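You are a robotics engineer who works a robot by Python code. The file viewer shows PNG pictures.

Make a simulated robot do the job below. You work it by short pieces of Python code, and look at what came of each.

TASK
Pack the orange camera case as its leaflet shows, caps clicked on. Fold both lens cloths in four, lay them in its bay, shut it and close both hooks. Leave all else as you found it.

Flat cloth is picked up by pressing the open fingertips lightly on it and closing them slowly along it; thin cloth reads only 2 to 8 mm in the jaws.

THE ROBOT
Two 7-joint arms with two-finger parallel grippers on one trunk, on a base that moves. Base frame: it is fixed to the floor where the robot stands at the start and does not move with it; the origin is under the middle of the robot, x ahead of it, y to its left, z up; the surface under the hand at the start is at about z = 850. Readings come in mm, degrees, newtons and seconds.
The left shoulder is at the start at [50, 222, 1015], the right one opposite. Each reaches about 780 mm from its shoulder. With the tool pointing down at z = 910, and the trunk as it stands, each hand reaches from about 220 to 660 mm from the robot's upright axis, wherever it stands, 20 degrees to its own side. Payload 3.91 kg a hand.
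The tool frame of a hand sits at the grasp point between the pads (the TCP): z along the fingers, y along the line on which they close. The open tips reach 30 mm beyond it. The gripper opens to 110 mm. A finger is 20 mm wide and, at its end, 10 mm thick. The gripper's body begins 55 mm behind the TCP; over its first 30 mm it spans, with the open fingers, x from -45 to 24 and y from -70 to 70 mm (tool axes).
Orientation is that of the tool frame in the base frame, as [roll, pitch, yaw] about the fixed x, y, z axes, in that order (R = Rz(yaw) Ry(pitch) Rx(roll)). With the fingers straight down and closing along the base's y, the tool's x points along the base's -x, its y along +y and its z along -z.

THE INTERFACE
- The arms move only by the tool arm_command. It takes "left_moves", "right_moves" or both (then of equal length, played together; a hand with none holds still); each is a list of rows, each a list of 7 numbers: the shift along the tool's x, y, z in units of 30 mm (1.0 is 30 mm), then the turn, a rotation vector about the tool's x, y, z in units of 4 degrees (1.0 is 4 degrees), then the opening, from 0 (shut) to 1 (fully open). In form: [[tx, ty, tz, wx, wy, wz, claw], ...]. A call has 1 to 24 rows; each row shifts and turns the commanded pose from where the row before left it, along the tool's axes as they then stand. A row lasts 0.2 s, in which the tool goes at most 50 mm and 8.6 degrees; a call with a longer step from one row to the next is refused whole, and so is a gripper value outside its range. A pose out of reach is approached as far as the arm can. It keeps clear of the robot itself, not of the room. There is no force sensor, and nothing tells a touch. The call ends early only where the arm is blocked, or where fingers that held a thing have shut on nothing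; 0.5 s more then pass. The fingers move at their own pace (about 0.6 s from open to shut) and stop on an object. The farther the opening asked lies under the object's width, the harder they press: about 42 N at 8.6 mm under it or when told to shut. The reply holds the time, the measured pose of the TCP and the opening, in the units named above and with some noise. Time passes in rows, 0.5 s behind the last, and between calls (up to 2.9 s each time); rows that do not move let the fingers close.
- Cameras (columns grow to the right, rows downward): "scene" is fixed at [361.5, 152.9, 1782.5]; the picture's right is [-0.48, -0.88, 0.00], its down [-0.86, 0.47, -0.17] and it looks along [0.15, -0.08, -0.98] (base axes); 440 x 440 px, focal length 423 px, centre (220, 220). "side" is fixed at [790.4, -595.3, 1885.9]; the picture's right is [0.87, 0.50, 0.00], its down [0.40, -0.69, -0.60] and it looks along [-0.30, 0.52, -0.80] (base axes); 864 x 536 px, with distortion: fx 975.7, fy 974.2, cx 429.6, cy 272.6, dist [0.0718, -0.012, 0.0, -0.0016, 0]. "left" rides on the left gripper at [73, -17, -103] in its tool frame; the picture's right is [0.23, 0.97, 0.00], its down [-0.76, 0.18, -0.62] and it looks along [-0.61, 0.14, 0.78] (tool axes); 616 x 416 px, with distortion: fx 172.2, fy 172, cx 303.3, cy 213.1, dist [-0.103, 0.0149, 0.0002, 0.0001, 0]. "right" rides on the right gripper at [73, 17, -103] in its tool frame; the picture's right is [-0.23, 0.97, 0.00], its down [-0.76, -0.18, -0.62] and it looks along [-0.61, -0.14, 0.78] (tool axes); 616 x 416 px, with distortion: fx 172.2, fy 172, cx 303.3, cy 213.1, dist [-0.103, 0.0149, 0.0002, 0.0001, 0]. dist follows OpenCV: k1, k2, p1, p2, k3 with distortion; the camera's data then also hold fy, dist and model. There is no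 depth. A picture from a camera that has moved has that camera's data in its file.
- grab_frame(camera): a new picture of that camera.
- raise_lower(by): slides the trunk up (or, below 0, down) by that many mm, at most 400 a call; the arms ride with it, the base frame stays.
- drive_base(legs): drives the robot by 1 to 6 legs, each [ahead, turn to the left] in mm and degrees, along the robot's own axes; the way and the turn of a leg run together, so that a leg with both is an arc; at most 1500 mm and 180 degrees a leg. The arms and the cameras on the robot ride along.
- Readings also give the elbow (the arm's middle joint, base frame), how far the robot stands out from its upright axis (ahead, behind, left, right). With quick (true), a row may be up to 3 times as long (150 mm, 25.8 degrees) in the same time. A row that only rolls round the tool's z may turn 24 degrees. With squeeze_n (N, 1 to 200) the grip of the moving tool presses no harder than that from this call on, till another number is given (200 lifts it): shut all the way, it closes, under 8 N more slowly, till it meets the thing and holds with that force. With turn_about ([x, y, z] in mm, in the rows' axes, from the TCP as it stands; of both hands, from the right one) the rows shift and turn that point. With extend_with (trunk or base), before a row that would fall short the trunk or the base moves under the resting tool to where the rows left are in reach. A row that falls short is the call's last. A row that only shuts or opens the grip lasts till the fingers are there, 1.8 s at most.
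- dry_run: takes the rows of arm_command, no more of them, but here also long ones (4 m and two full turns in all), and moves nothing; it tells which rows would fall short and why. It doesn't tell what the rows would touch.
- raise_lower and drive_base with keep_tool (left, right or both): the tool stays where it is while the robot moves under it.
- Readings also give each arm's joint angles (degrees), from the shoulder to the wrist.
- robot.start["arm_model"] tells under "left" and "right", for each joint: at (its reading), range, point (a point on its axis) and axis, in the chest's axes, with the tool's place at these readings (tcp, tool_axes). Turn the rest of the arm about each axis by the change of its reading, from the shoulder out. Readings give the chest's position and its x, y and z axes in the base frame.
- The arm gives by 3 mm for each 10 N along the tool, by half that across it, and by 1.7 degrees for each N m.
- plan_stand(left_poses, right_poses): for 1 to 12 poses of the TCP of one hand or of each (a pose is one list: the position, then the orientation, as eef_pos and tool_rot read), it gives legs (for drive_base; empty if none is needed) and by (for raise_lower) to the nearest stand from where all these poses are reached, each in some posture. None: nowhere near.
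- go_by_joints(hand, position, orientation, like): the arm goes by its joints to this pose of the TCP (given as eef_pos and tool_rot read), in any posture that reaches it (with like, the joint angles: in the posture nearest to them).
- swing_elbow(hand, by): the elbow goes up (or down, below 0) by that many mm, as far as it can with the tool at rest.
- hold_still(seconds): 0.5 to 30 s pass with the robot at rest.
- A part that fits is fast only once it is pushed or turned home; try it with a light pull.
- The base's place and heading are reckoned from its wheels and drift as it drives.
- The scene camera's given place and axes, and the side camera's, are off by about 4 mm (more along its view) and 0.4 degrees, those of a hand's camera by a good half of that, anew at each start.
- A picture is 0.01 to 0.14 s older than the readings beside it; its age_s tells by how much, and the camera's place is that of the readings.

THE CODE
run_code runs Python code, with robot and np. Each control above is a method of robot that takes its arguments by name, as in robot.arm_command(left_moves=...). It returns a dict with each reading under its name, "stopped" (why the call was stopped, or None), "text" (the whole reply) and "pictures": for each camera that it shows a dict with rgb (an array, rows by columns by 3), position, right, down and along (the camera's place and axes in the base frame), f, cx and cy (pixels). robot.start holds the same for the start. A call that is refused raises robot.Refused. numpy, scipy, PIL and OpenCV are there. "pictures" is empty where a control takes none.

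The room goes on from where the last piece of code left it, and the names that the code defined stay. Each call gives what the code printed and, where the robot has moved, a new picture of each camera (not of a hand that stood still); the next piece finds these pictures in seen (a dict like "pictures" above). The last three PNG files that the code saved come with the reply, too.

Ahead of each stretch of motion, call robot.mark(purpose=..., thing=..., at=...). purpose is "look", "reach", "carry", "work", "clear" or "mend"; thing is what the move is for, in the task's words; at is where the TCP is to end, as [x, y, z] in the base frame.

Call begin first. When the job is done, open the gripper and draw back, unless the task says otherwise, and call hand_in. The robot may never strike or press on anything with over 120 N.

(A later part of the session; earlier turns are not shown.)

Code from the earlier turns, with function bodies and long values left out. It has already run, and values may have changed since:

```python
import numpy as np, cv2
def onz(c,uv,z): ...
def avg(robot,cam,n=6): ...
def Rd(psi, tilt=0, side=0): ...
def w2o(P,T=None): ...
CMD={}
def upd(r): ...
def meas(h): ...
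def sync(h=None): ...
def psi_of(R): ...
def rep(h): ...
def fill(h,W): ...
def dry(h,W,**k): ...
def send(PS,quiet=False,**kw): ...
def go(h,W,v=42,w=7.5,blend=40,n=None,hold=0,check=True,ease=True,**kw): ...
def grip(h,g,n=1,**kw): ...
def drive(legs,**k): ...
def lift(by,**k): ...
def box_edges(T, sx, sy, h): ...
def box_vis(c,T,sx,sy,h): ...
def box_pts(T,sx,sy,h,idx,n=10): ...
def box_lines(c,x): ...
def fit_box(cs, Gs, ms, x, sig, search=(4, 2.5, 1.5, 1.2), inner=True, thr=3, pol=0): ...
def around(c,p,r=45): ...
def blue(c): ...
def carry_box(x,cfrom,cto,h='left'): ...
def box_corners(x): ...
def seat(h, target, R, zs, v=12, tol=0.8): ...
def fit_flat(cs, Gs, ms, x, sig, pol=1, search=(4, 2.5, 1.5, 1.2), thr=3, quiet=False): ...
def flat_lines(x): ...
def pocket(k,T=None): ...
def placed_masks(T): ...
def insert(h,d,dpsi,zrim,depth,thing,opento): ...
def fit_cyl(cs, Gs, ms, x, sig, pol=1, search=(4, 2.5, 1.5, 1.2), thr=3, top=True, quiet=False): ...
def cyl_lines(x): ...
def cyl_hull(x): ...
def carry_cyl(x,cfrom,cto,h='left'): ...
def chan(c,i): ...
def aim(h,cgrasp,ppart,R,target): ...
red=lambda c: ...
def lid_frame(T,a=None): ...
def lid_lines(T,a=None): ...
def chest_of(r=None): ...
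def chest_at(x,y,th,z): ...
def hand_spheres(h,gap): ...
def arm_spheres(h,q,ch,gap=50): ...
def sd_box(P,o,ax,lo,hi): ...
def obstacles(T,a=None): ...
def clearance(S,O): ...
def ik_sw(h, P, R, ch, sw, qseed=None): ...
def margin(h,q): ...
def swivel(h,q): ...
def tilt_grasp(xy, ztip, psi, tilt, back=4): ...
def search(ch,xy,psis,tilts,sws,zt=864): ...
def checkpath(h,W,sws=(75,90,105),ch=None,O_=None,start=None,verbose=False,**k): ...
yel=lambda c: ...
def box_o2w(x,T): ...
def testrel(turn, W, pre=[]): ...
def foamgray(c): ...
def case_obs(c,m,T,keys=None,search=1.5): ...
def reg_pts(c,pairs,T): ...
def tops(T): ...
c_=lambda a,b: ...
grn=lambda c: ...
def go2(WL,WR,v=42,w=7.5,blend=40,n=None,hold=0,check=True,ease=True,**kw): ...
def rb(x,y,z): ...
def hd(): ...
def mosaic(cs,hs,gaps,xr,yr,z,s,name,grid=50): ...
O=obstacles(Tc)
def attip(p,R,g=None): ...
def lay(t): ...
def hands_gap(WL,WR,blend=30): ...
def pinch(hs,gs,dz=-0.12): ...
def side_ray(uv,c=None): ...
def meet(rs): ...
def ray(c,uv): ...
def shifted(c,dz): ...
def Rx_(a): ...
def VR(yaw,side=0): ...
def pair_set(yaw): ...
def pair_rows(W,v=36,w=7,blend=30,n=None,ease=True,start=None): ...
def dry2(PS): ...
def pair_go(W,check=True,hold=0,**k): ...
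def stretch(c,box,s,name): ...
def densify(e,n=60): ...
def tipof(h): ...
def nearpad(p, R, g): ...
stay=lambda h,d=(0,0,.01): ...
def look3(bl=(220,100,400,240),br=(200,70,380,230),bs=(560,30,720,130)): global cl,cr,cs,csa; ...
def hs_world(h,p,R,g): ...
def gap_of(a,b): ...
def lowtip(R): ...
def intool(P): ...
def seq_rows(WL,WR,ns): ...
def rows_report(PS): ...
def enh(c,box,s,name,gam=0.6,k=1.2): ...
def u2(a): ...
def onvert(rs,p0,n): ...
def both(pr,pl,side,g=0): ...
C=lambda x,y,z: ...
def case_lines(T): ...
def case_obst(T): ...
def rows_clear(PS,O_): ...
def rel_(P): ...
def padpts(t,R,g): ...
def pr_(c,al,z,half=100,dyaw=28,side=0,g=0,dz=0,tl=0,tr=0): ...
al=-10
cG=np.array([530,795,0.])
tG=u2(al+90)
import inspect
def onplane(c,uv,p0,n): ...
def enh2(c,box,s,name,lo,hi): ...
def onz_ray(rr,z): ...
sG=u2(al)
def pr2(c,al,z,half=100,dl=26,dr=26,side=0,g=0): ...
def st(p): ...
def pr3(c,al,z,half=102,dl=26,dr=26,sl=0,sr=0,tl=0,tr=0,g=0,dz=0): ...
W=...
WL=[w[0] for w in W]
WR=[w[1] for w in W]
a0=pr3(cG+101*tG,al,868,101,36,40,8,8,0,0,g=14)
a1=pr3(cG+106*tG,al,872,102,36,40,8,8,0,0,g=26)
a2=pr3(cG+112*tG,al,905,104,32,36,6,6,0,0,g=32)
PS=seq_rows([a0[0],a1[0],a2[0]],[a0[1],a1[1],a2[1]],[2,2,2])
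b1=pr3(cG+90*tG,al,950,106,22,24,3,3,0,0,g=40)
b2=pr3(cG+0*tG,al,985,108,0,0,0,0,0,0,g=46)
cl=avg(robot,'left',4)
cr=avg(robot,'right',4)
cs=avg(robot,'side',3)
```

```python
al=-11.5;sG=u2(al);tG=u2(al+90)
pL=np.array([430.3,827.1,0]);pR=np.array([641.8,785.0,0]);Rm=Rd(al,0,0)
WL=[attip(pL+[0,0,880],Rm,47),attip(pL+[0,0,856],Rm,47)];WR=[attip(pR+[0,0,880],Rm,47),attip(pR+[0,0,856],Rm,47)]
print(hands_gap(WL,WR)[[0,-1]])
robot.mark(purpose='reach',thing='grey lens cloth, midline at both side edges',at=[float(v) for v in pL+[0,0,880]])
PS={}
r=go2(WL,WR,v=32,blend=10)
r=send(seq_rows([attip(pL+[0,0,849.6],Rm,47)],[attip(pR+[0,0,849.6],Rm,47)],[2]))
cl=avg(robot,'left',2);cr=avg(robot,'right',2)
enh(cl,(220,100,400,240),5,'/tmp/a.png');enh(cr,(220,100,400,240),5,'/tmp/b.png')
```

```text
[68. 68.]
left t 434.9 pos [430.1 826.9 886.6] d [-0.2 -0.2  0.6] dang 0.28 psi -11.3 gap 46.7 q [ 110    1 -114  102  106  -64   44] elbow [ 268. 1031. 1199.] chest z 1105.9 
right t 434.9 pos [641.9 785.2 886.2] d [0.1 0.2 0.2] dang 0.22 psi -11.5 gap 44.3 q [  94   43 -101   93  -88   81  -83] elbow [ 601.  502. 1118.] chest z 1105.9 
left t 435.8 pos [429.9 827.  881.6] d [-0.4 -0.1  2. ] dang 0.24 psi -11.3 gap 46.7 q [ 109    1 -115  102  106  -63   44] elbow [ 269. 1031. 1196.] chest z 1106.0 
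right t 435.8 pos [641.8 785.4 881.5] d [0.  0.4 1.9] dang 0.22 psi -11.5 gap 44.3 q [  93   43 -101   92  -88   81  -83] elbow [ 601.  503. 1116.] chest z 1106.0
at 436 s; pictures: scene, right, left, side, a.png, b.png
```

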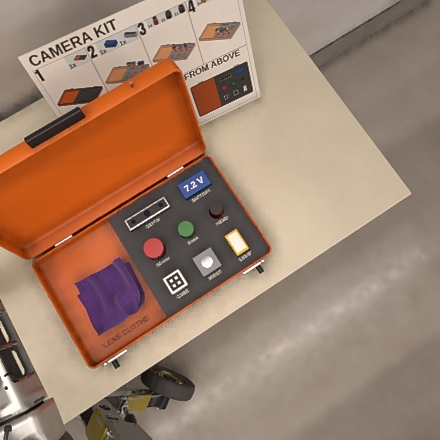

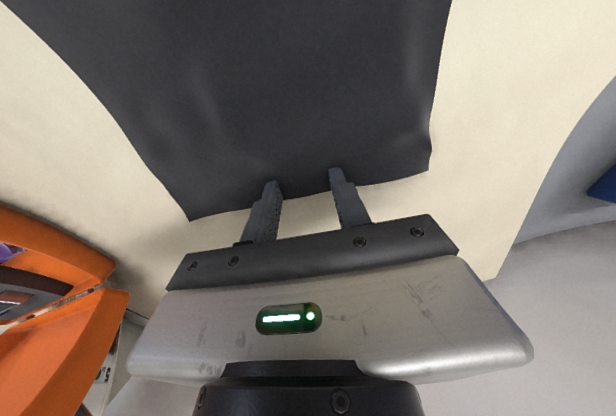

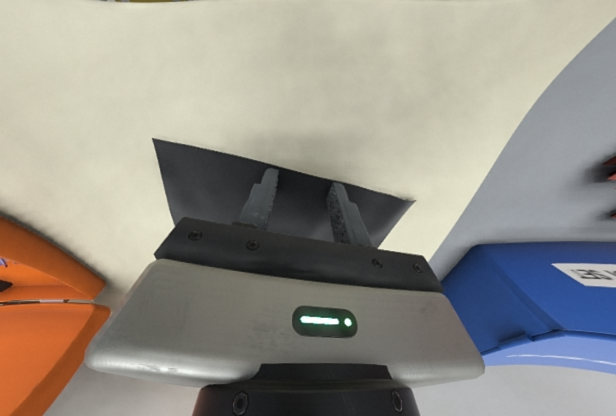

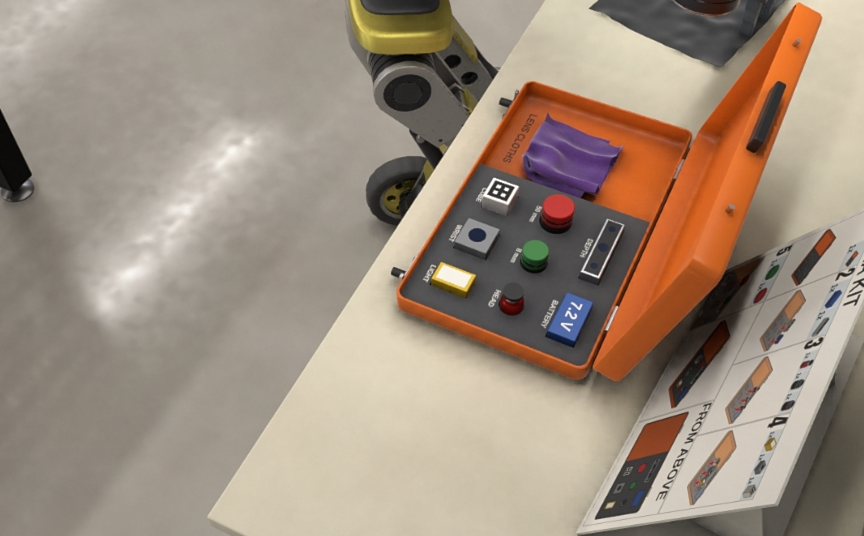

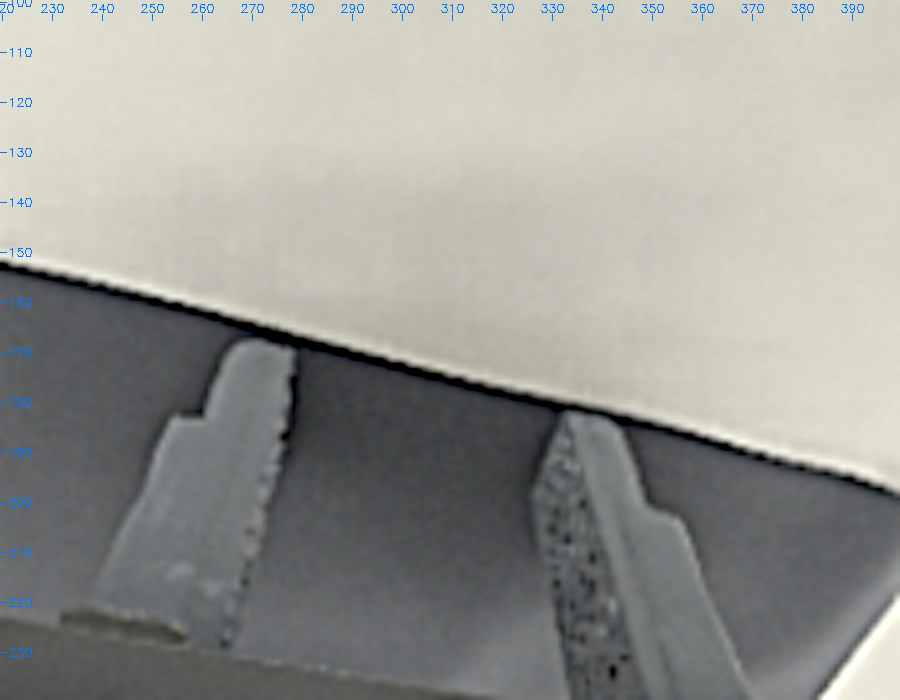

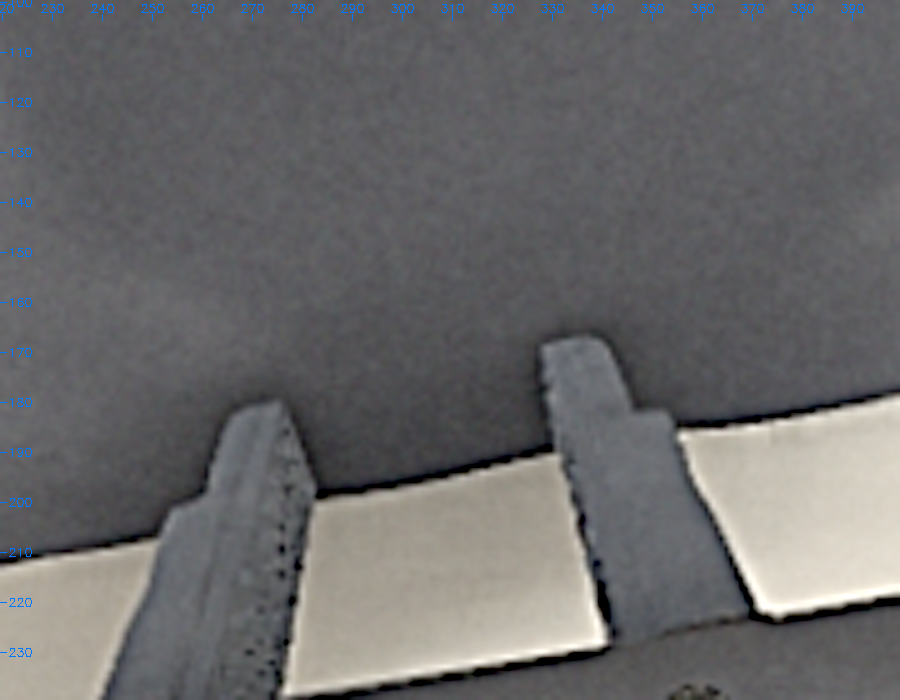

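```python
robot.mark(purpose='work',thing='grey lens cloth, pinch the midline',at=[float(v) for v in CMD['left'][0]])
r=pinch(('left','right'),[43,39,35,30,24,18,12,0,0],dz=-0.05)
cl=avg(robot,'left',2);cr=avg(robot,'right',2)
enh(cl,(220,100,400,240),5,'/tmp/a.png');enh(cr,(220,100,400,240),5,'/tmp/b.png')
```

```text
left t 444.0 pos [430.  826.4 881.6] d [-0.3  -0.7   2.45] dang 0.32 psi -11.6 gap 1.9 q [ 109    1 -115  102  105  -64   45] elbow [ 269. 1030. 1196.] chest z 1105.9 
right t 444.0 pos [641.7 785.7 881.5] d [-0.1   0.7   2.35] dang 0.22 psi -11.6 gap 2.4 q [  93   43 -101   92  -88   81  -83] elbow [ 601.  504. 1115.] chest z 1105.9
at 444 s; pictures: scene, right, left, side, a.png, b.png
```

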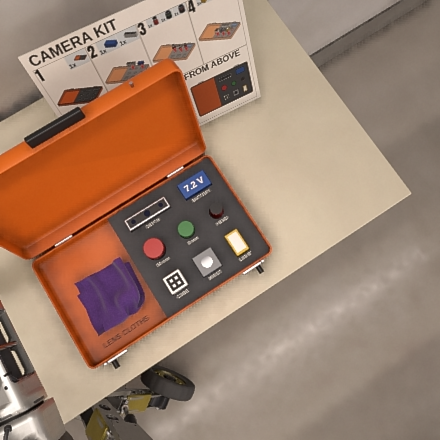

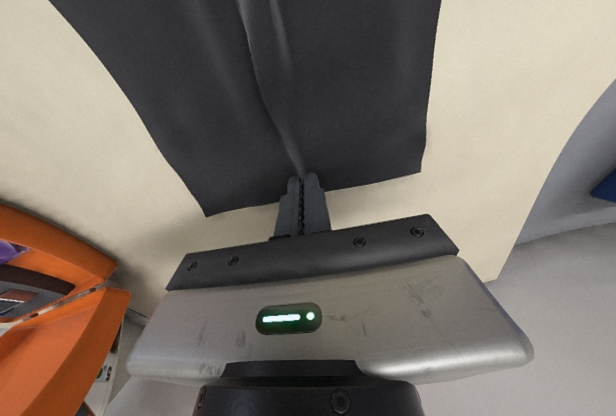

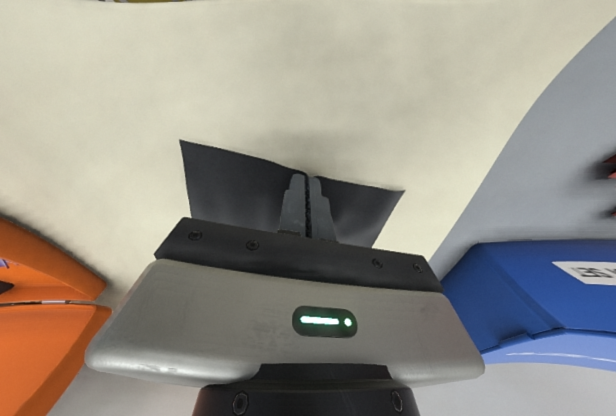

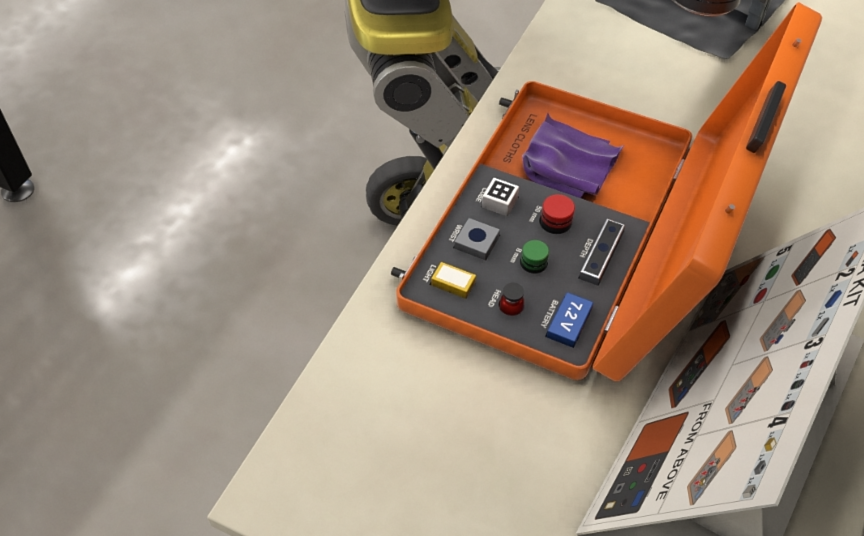

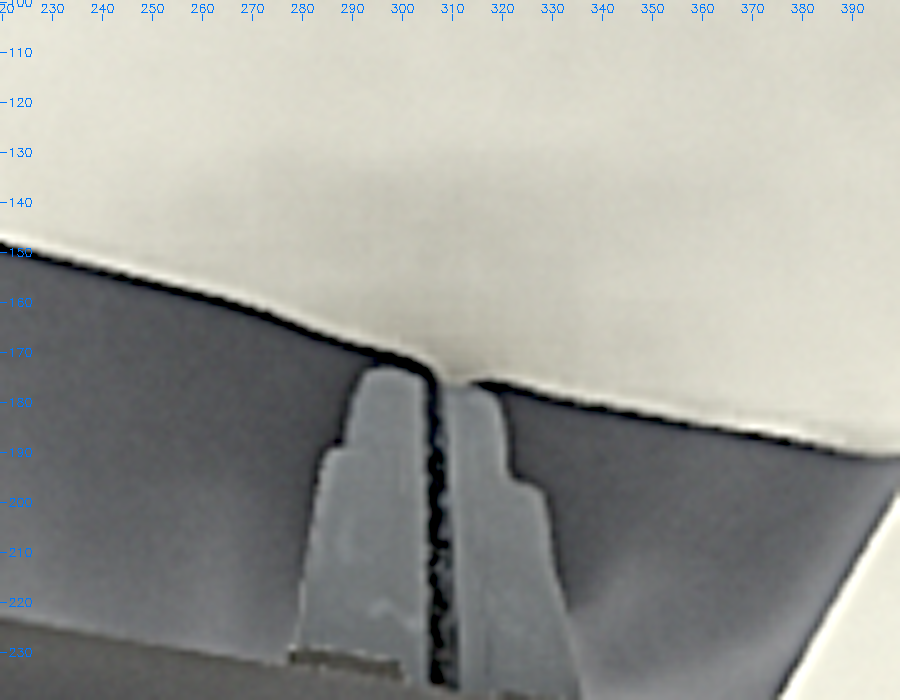

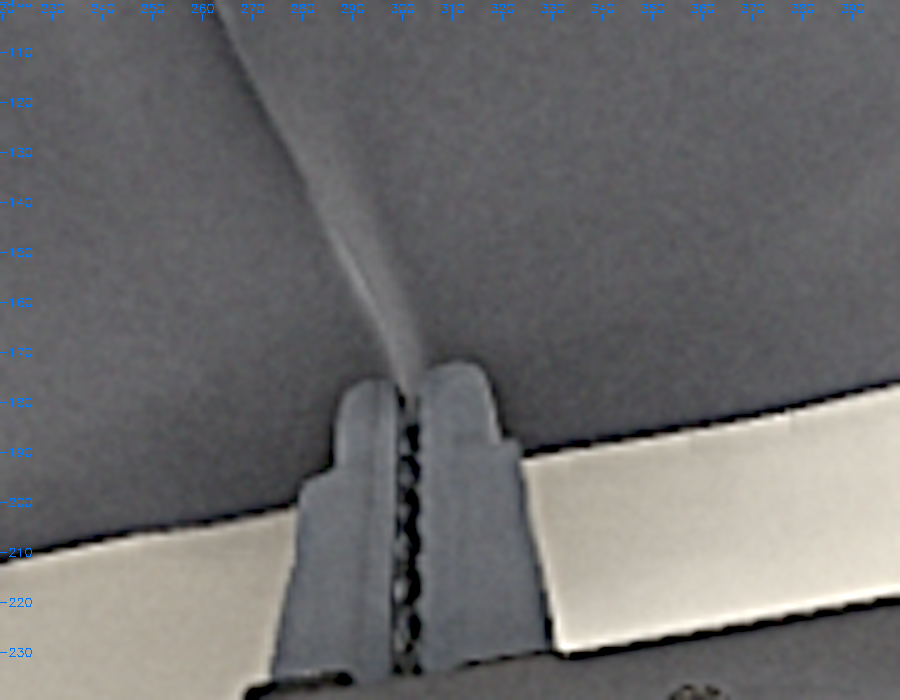

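```python
cM=(pL+pR)/2;halfM=np.linalg.norm(pR-pL)/2
def st(p): d=np.array(p)-cM;return np.round([d@sG,d@tG,p[2]],0)
print(halfM,[st(onz(cl,uv,850.5)).tolist() for uv in [(180,140),(404,191)]],[st(onz(cr,uv,850.5)).tolist() for uv in [(206,217),(421,172)]])
def pm(t,z,side=0,g=0,half=None,s=0): return pr_(cM+t*tG+s*sG,al,z,half=halfM if half is None else half,dyaw=0,side=side,g=g)
W=[pm(0,900),pm(35,990,half=halfM+0.5)]
robot.mark(purpose='work',thing='grey lens cloth, first fold',at=[float(v) for v in W[-1][0][0]])
r=go2([w[0] for w in W],[w[1] for w in W],v=22,hold=2)
cl=avg(robot,'left',2);cr=avg(robot,'right',2)
enh(cl,(220,60,400,220),5,'/tmp/a.png');enh(cr,(200,0,420,220),4,'/tmp/b.png')
```

```text
107.82469568702707 [[-128.0, -104.0, 850.0], [-125.0, 92.0, 850.0]] [[120.0, -107.0, 850.0], [117.0, 104.0, 850.0]]
left t 446.3 pos [ 437.2  861.4 1021.2] d [ 0.32 -0.54  1.2 ] dang 0.25 psi -11.6 gap 1.9 q [ 120   10 -103   98  119  -80   33] elbow [ 223. 1049. 1253.] chest z 1106.4 
right t 446.3 pos [ 649.4  819.3 1020.9] d [0.22 0.55 0.9 ] dang 0.20 psi -11.5 gap 2.4 q [106  35 -96  80 -77  96 -86] elbow [ 592.  539. 1176.] chest z 1106.4
at 448 s; pictures: scene, right, left, side, a.png, b.png
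```

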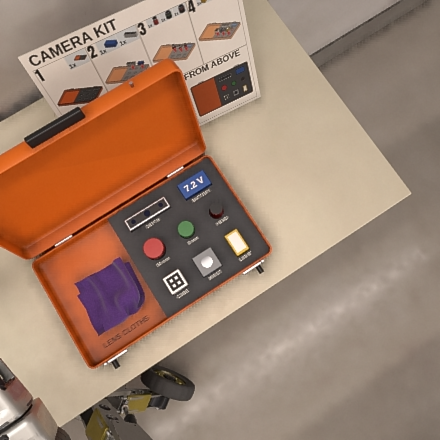

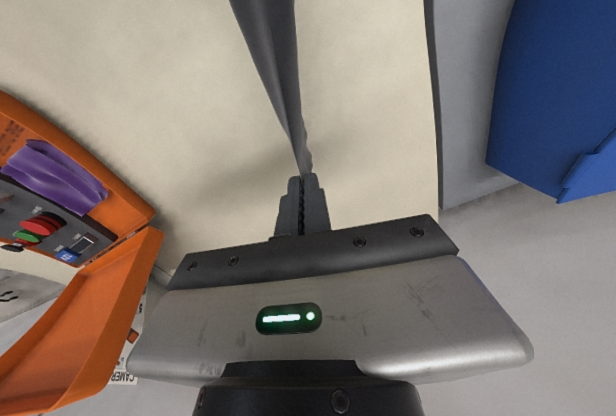

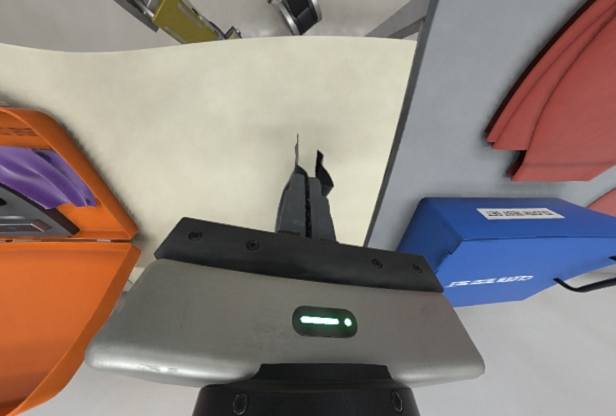

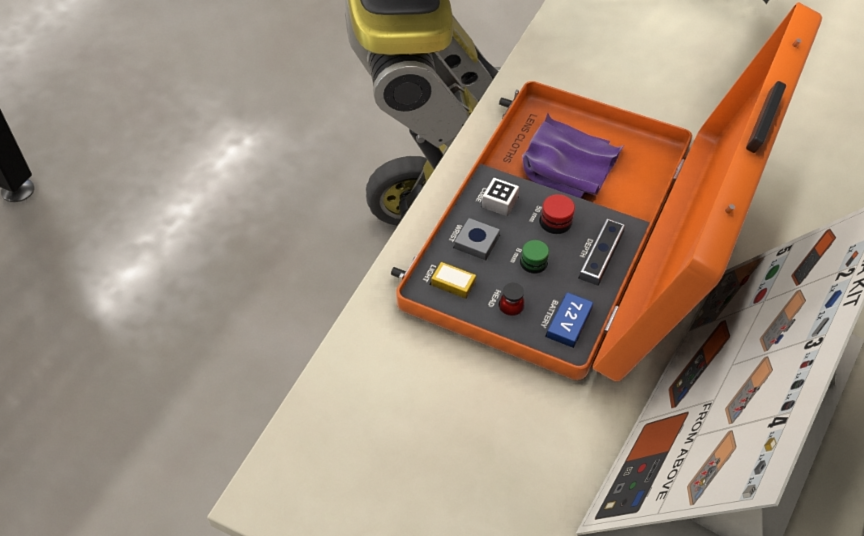

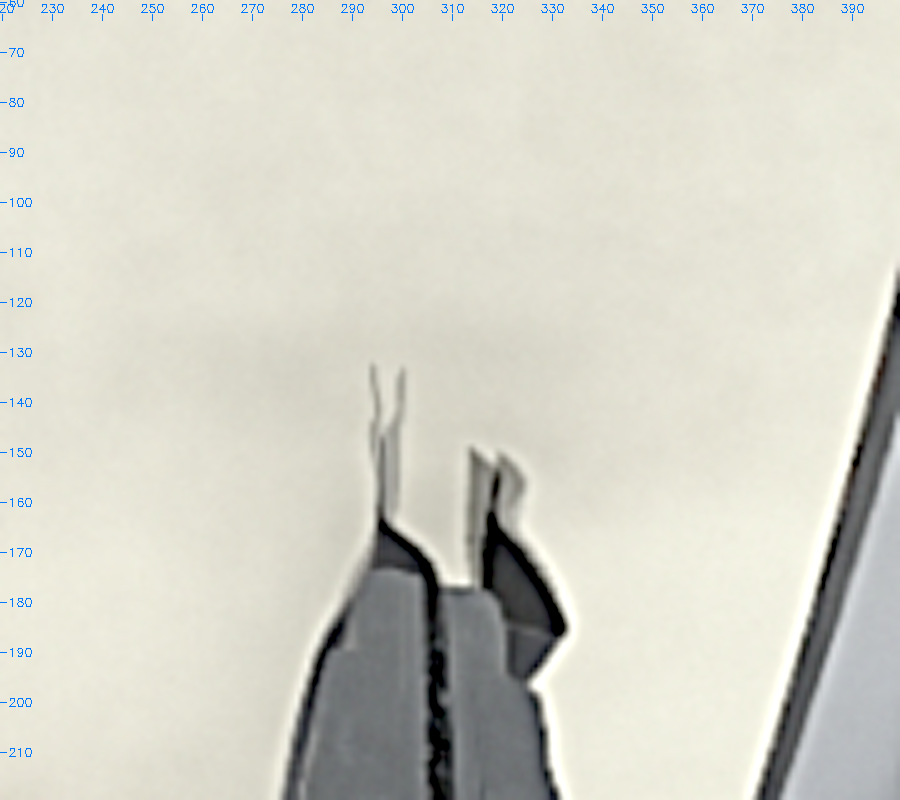

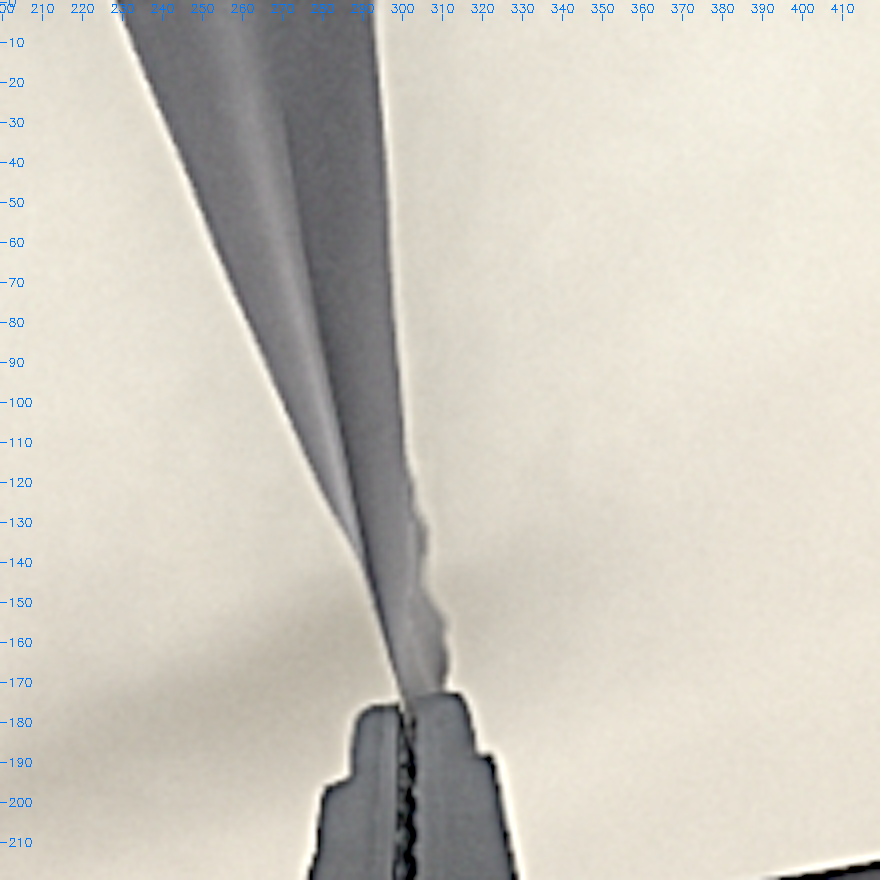

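```python
W=[pm(72,968),pm(68,950,-3),pm(30,925,-10),pm(-40,872,-26),pm(-80,863,-30)]
WL=[w[0] for w in W];WR=[w[1] for w in W]
PS=seq_rows(WL,WR,[4,2,4,6,4]);print(dry2(PS)[:400]);print([min(c[1]) for c in rows_clear(PS,O)], hands_gap(WL,WR).min())
for h,w in (('left',WL[-1]),('right',WR[-1])): print(hs_world(h,*w)[0].shape if isinstance(hs_world(h,*w),tuple) else np.round(hs_world(h,*w).min(0),1), lowtip(*w) if False else '')
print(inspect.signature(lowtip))
```

```text
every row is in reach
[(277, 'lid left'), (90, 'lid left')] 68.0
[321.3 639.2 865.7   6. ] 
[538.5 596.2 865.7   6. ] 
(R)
at 448 s; pictures: scene, side
```

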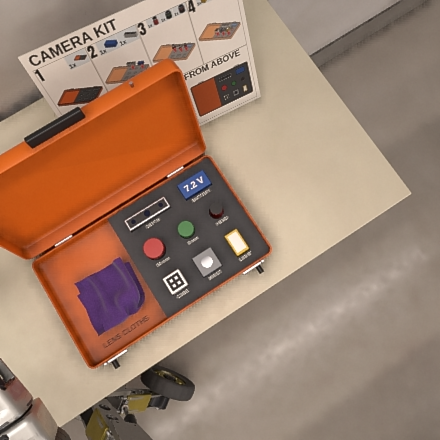

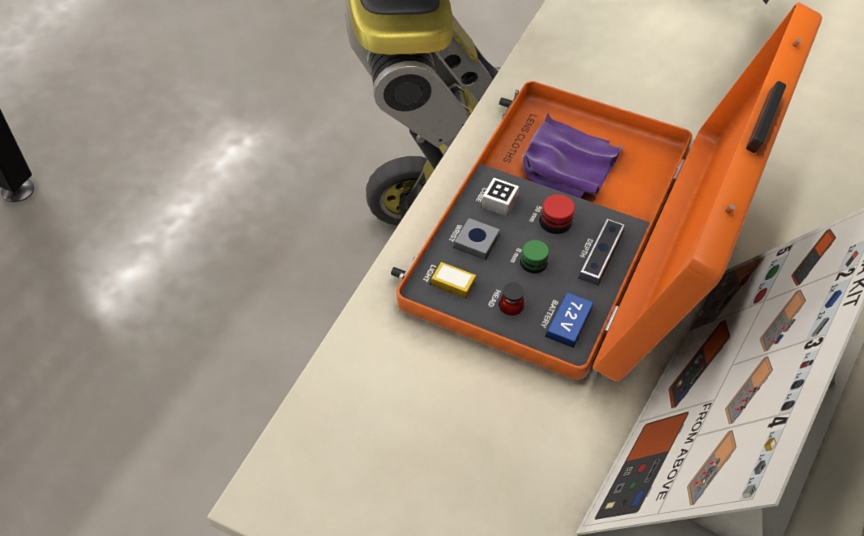

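```python
robot.mark(purpose='work',thing='grey lens cloth, first fold',at=[float(v) for v in WL[-1][0]])
r=go2(WL,WR,v=18,w=5,blend=15,hold=1)
cl=avg(robot,'left',4);cr=avg(robot,'right',4);cs=avg(robot,'side',3)
mosaic([cr,cl],['right','left'],[2.2,2.2],(370,700),(640,900),850.5,3.2,'/tmp/m.png',50)
enh2(cl,(280,110,460,260),6,'/tmp/a.png',25,110);enh2(cr,(260,0,460,200),5,'/tmp/b.png',25,100)
```

```text
left t 451.4 pos [411.3 734.5 889.2] d [-0.15  0.05  0.22] dang 0.32 psi -11.8 gap 1.9 q [  87  -23  -99   95   76 -110   68] elbow [ 329.  921. 1094.] chest z 1109.5 
right t 451.4 pos [622.3 691.8 889.3] d [-0.47  0.34  0.32] dang 0.33 psi -11.8 gap 2.4 q [  89   81 -101  122  -97   50  -89] elbow [ 532.  324. 1105.] chest z 1109.5
at 451 s; pictures: scene, right, left, side, m.png, a.png, b.png
```

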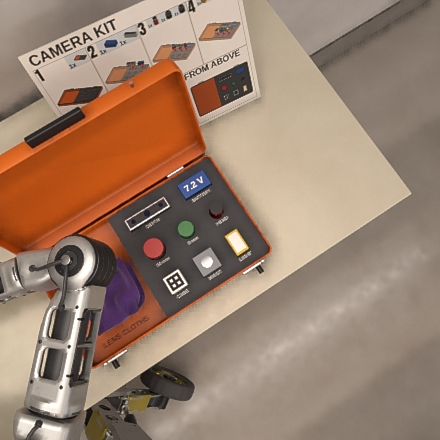

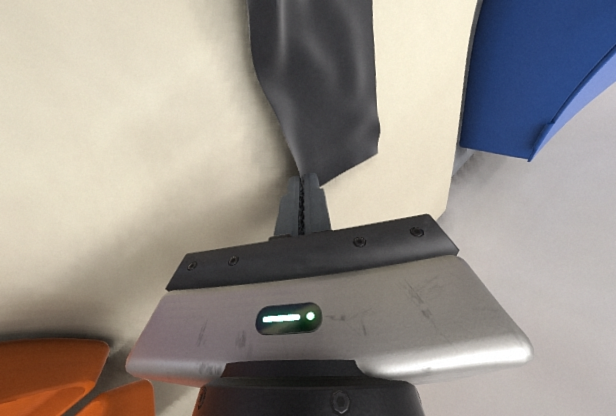

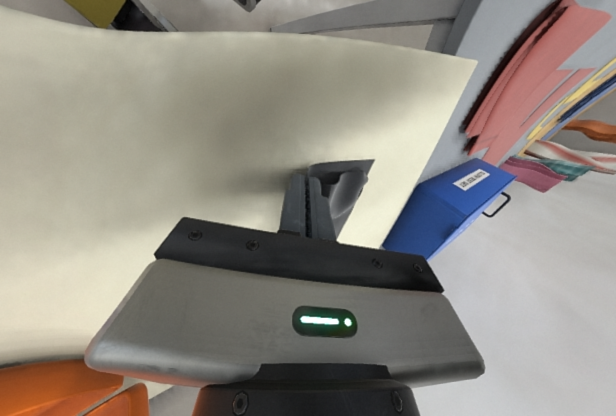

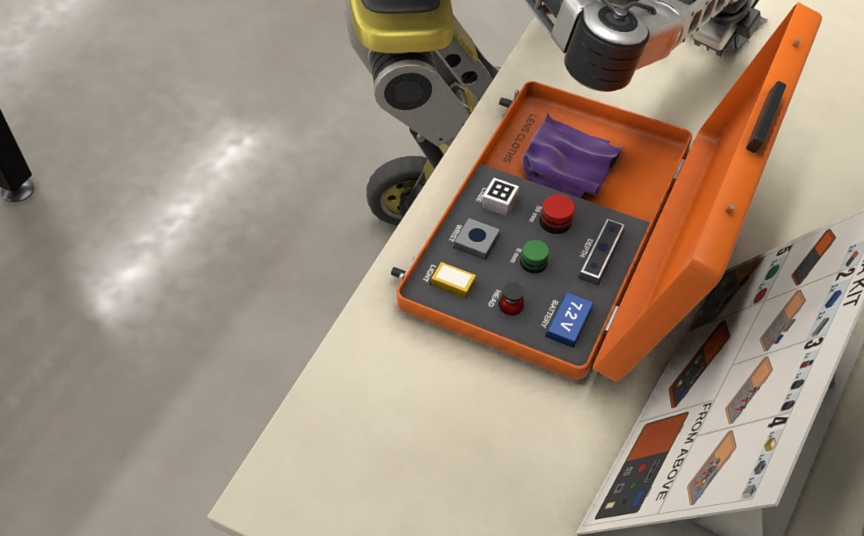

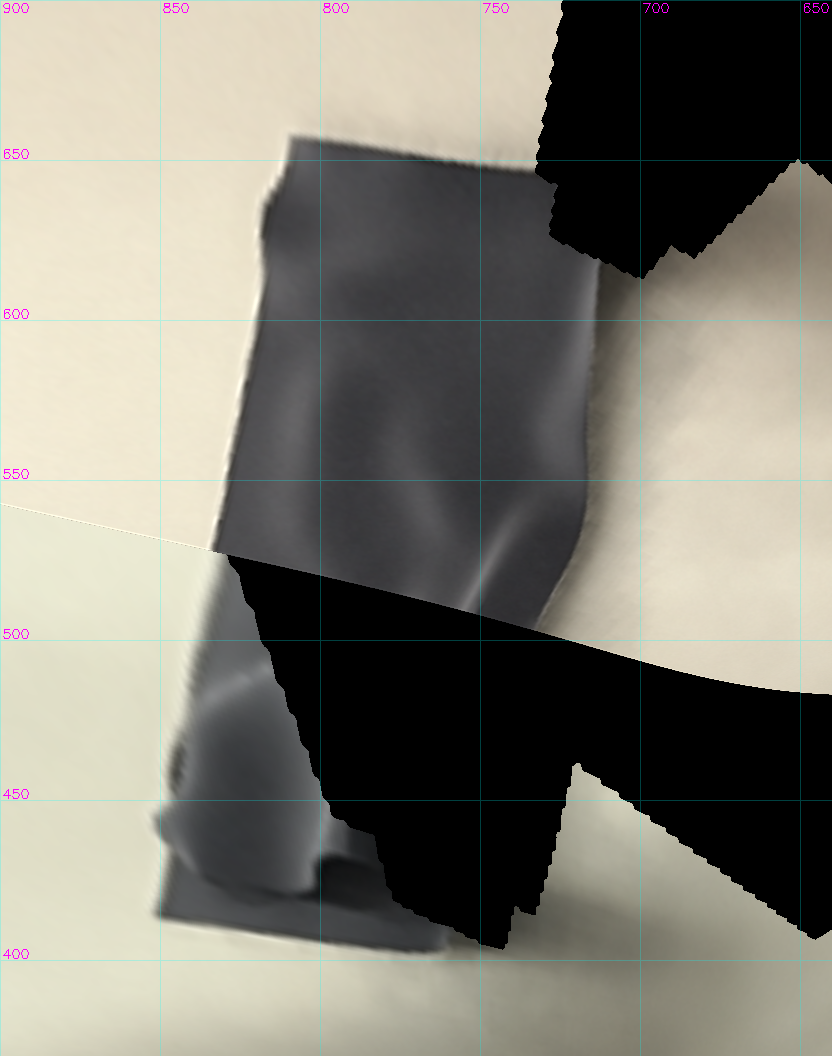

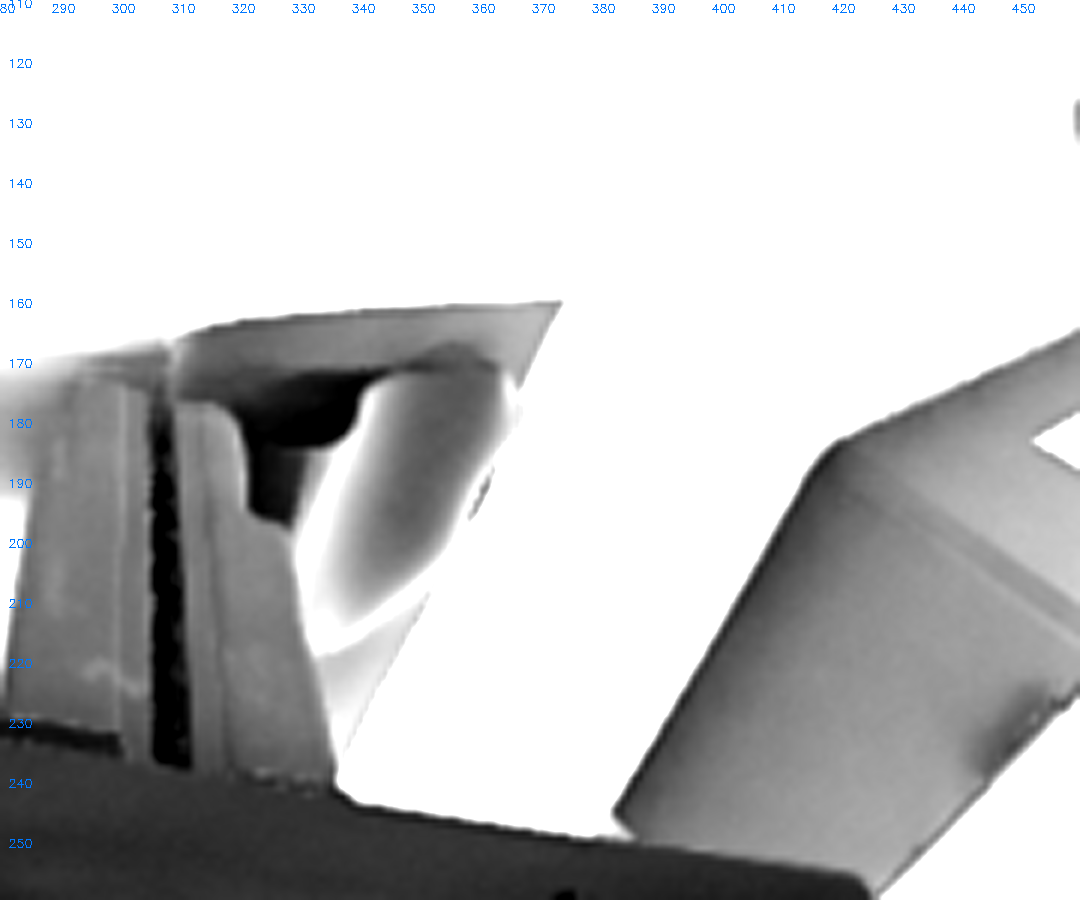

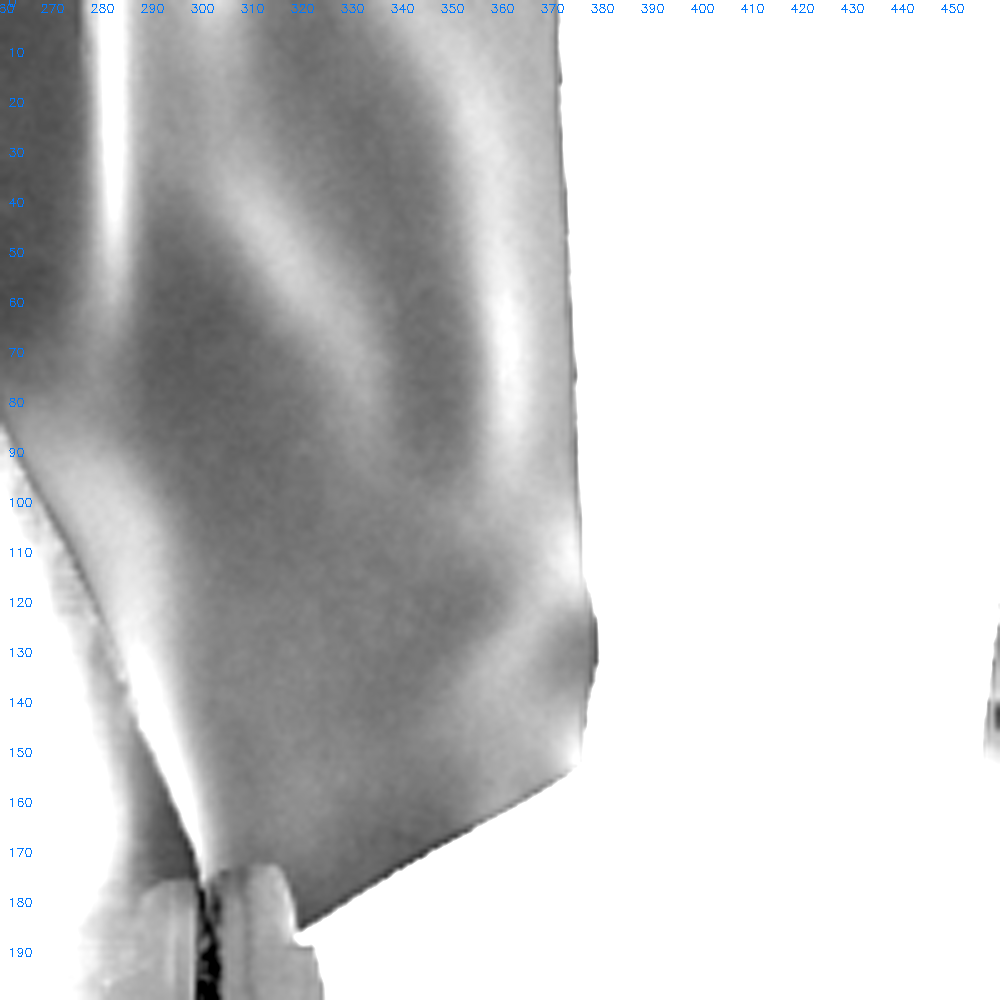

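```python
a0=pm(-80,865,-30,g=14);a1=pm(-81,869,-30,g=24);a2=pm(-96,900,-26,g=30)
cS=cM-38*tG
b1=pr_(cS-25*tG,al-20,945,half=106,dyaw=0,side=-12,g=38);b2=pr_(cS,al-55,968,half=98,dyaw=0,g=44,tr=-6);b3=pr_(cS,al-90,970,half=72,dyaw=0,g=46,tl=2,tr=-20)
WL=[w[0] for w in (a0,a1,a2,b1,b2,b3)];WR=[w[1] for w in (a0,a1,a2,b1,b2,b3)]
PS=seq_rows(WL,WR,[1,1,2,5,7,7]);print(dry2(PS)[:400]);print([min(c[1]) for c in rows_clear(PS,O)], hands_gap(WL,WR))
b4=pr_(cS,al-90,852,half=47,dyaw=0,g=46,tl=2,tr=-24)
PS=seq_rows(WL+[b4[0]],WR+[b4[1]],[1,1,2,4,5,5,5]);print(dry2(PS)[:400])
```

```text
every row is in reach
[(277, 'lid left'), (90, 'lid left')] [68. 68. 67. 65. 64. 64. 63. 63. 62. 61. 60. 59. 58. 57. 57. 57. 58. 59. 59. 59. 59. 58. 57. 56. 55. 54. 54. 55. 56. 58.]
every row is in reach
at 451 s; pictures: scene, side
```

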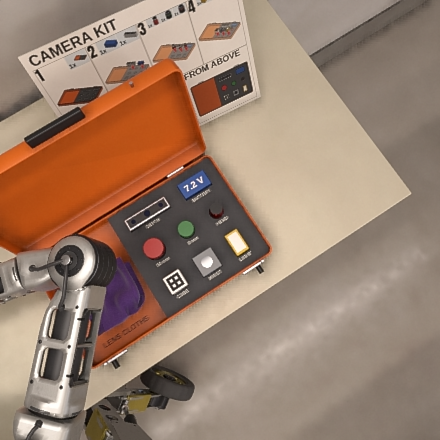

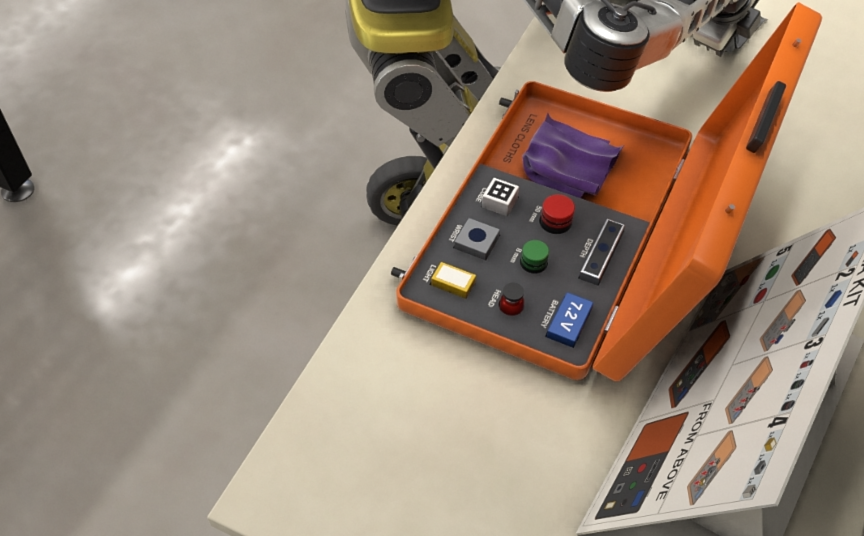

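```python
robot.mark(purpose='clear',thing='grey lens cloth, let go of the crease',at=[float(v) for v in a2[0][0]])
r=send(seq_rows(WL[:3],WR[:3],[2,2,2]))
robot.mark(purpose='reach',thing='grey lens cloth, middle of the folded strip',at=[float(v) for v in b3[0][0]])
r=go2(WL[3:],WR[3:],v=36,w=7.5)
cl=avg(robot,'left',5);cr=avg(robot,'right',5);cs=avg(robot,'side',3)
mosaic([cr,cl],['right','left'],[46,46],(370,700),(640,900),851,3.2,'/tmp/m.png',50)
mosaic([cl,cr],['left','right'],[46,46],(370,700),(640,900),851,3.2,'/tmp/m2.png',50)
```

```text
left t 453.2 pos [408.6 720.5 927.7] d [-0.03 -0.09  0.74] dang 0.10 psi -11.5 gap 30.0 q [  94  -24  -93   95   84 -109   68] elbow [ 329.  920. 1122.] chest z 1103.9 
right t 453.2 pos [619.4 678.5 928. ] d [-0.55  0.91  1.04] dang 0.22 psi -11.6 gap 30.2 q [ 94  82 -95 124 -91  62 -90] elbow [ 527.  318. 1106.] chest z 1103.9 
left t 456.7 pos [ 543.5  840.3 1000.5] d [ 0.46 -0.09  0.52] dang 0.30 psi -101.7 gap 45.9 q [ 98  -8 -83  65  96 -98 -66] elbow [ 302.  997. 1147.] chest z 1106.5 
right t 456.7 pos [512.  688.8 998.7] d [-0.07  0.6   0.51] dang 0.48 psi -101.8 gap 45.9 q [106  76 -88 141 -82  79  25] elbow [ 546.  343. 1133.] chest z 1106.5
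at 457 s; pictures: scene, right, left, side, m.png, m2.png
```

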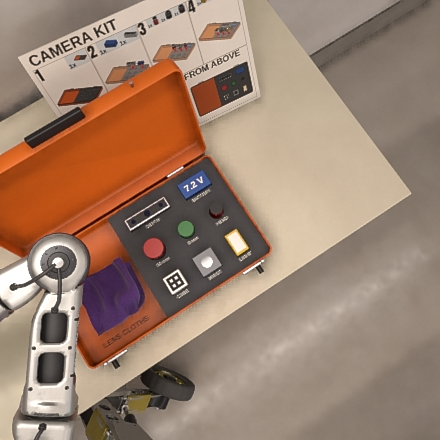

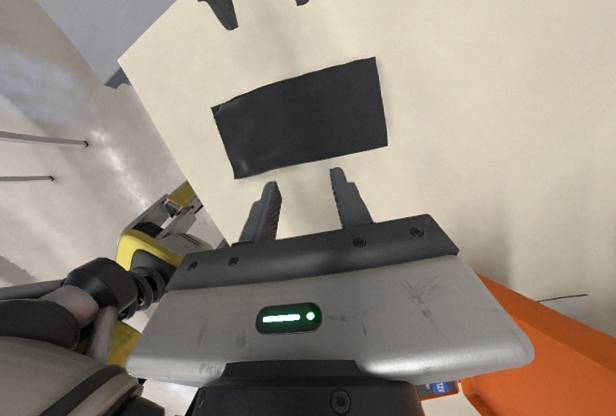

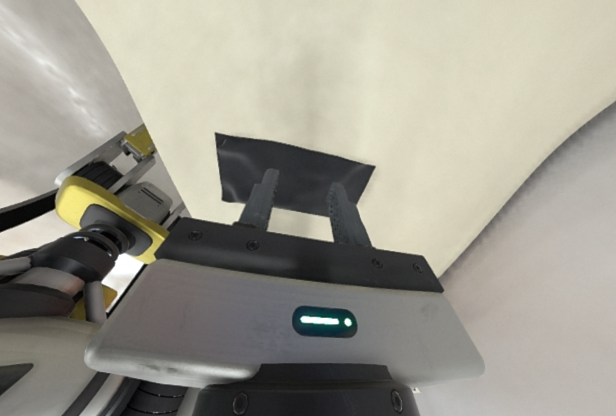

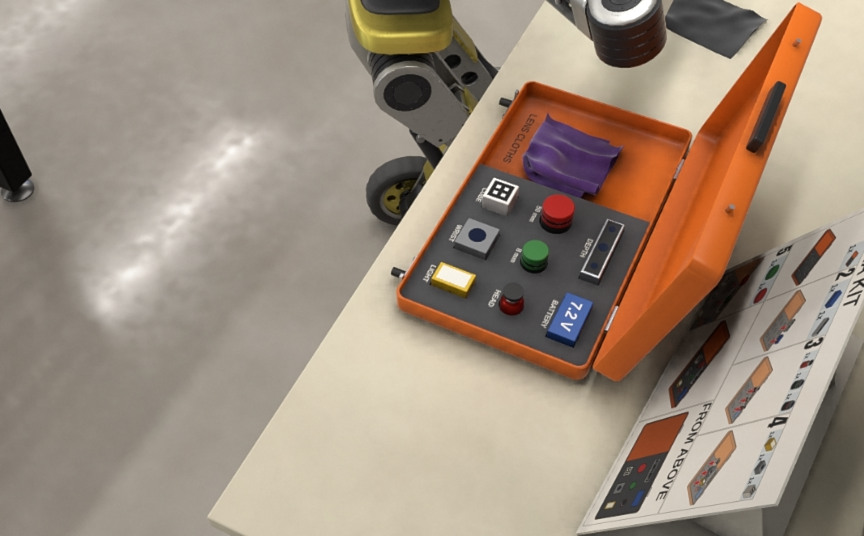

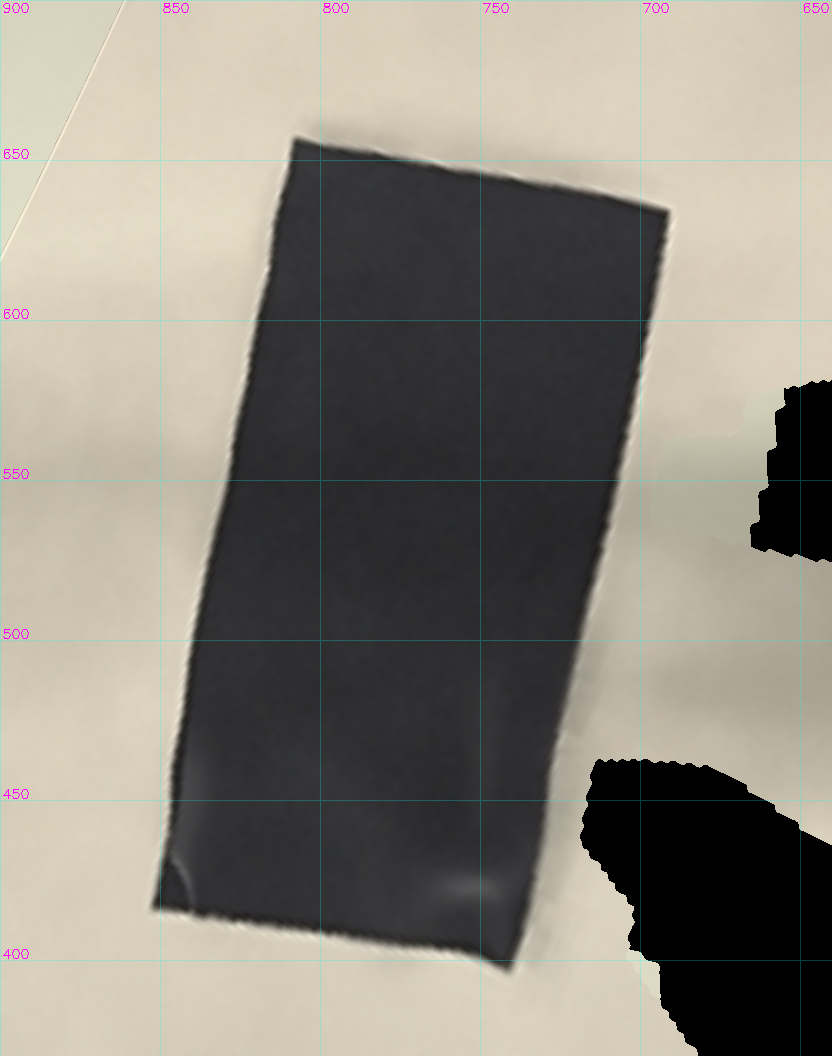

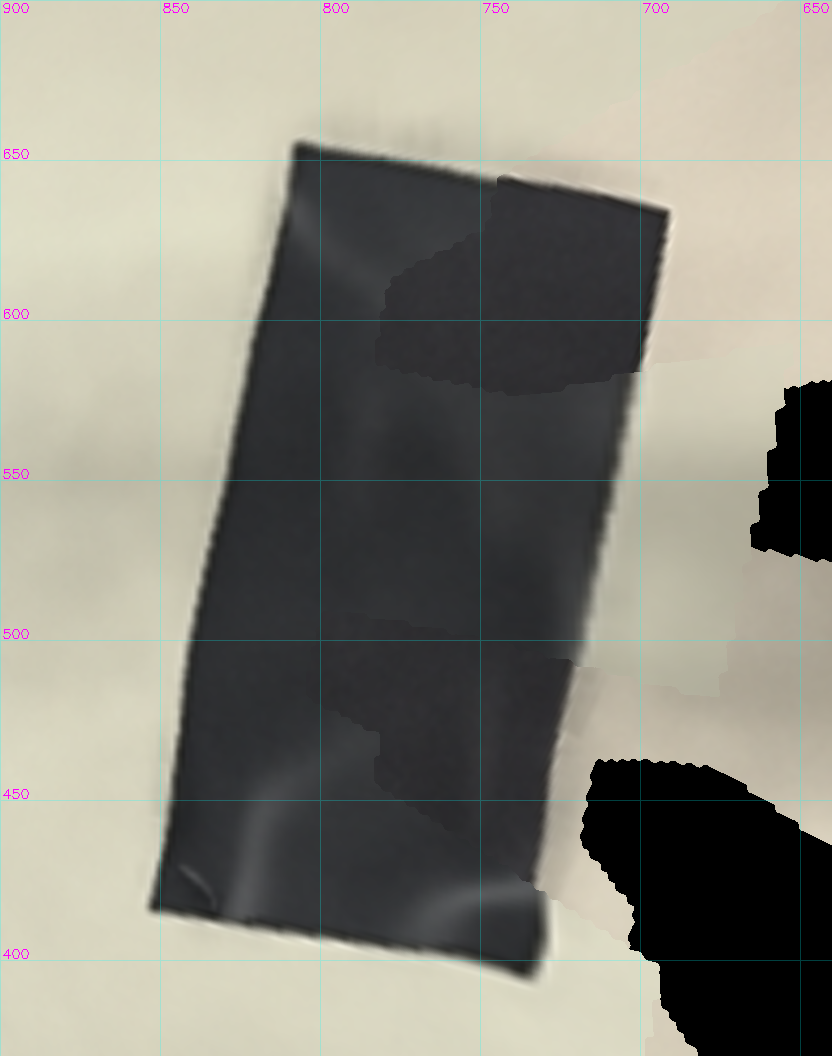

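```python
al2=-10.6;s2=u2(al2);t2=u2(al2+90)
E=np.array([536.7,831.3,0])+4.5*s2
Rl=Rd(al2-90,0,0);Rr=Rd(al2-90,-24,0)
def LL(t,z,g=46): return attip(E+t*t2+[0,0,z],Rl,g)
def RR(t,z,g=46): return attip(E+t*t2+[0,0,z],Rr,g)
WL=[LL(-8,895),LL(-11,862),LL(-11,850.2),LL(-28,850.2),LL(-24,860),LL(-6.5,860)]
WR=[RR(-100,897),RR(-94.5,868),RR(-94.5,854.0),RR(-111.5,854.0),RR(-111.5,854.0),RR(-111.5,854.0)]
PS=seq_rows(WL,WR,[4,3,3,4,2,2]);print(dry2(PS)[:400]);print(hands_gap(WL,WR),lowtip(Rr))
enh2(cl,(205,120,385,215),6,'/tmp/a.png',25,80);enh2(cr,(200,45,400,190),5,'/tmp/b.png',25,75)
```

```text
every row is in reach
[58. 56. 54. 52. 49. 46. 43. 40. 38. 35. 31. 28. 25. 22. 19. 16. 14. 12. 10.  8.  7.  6.  3. -1. -6. -7. -2.  7. 17. 27.] 4.067366430758004
at 457 s; pictures: scene, side, a.png, b.png
```

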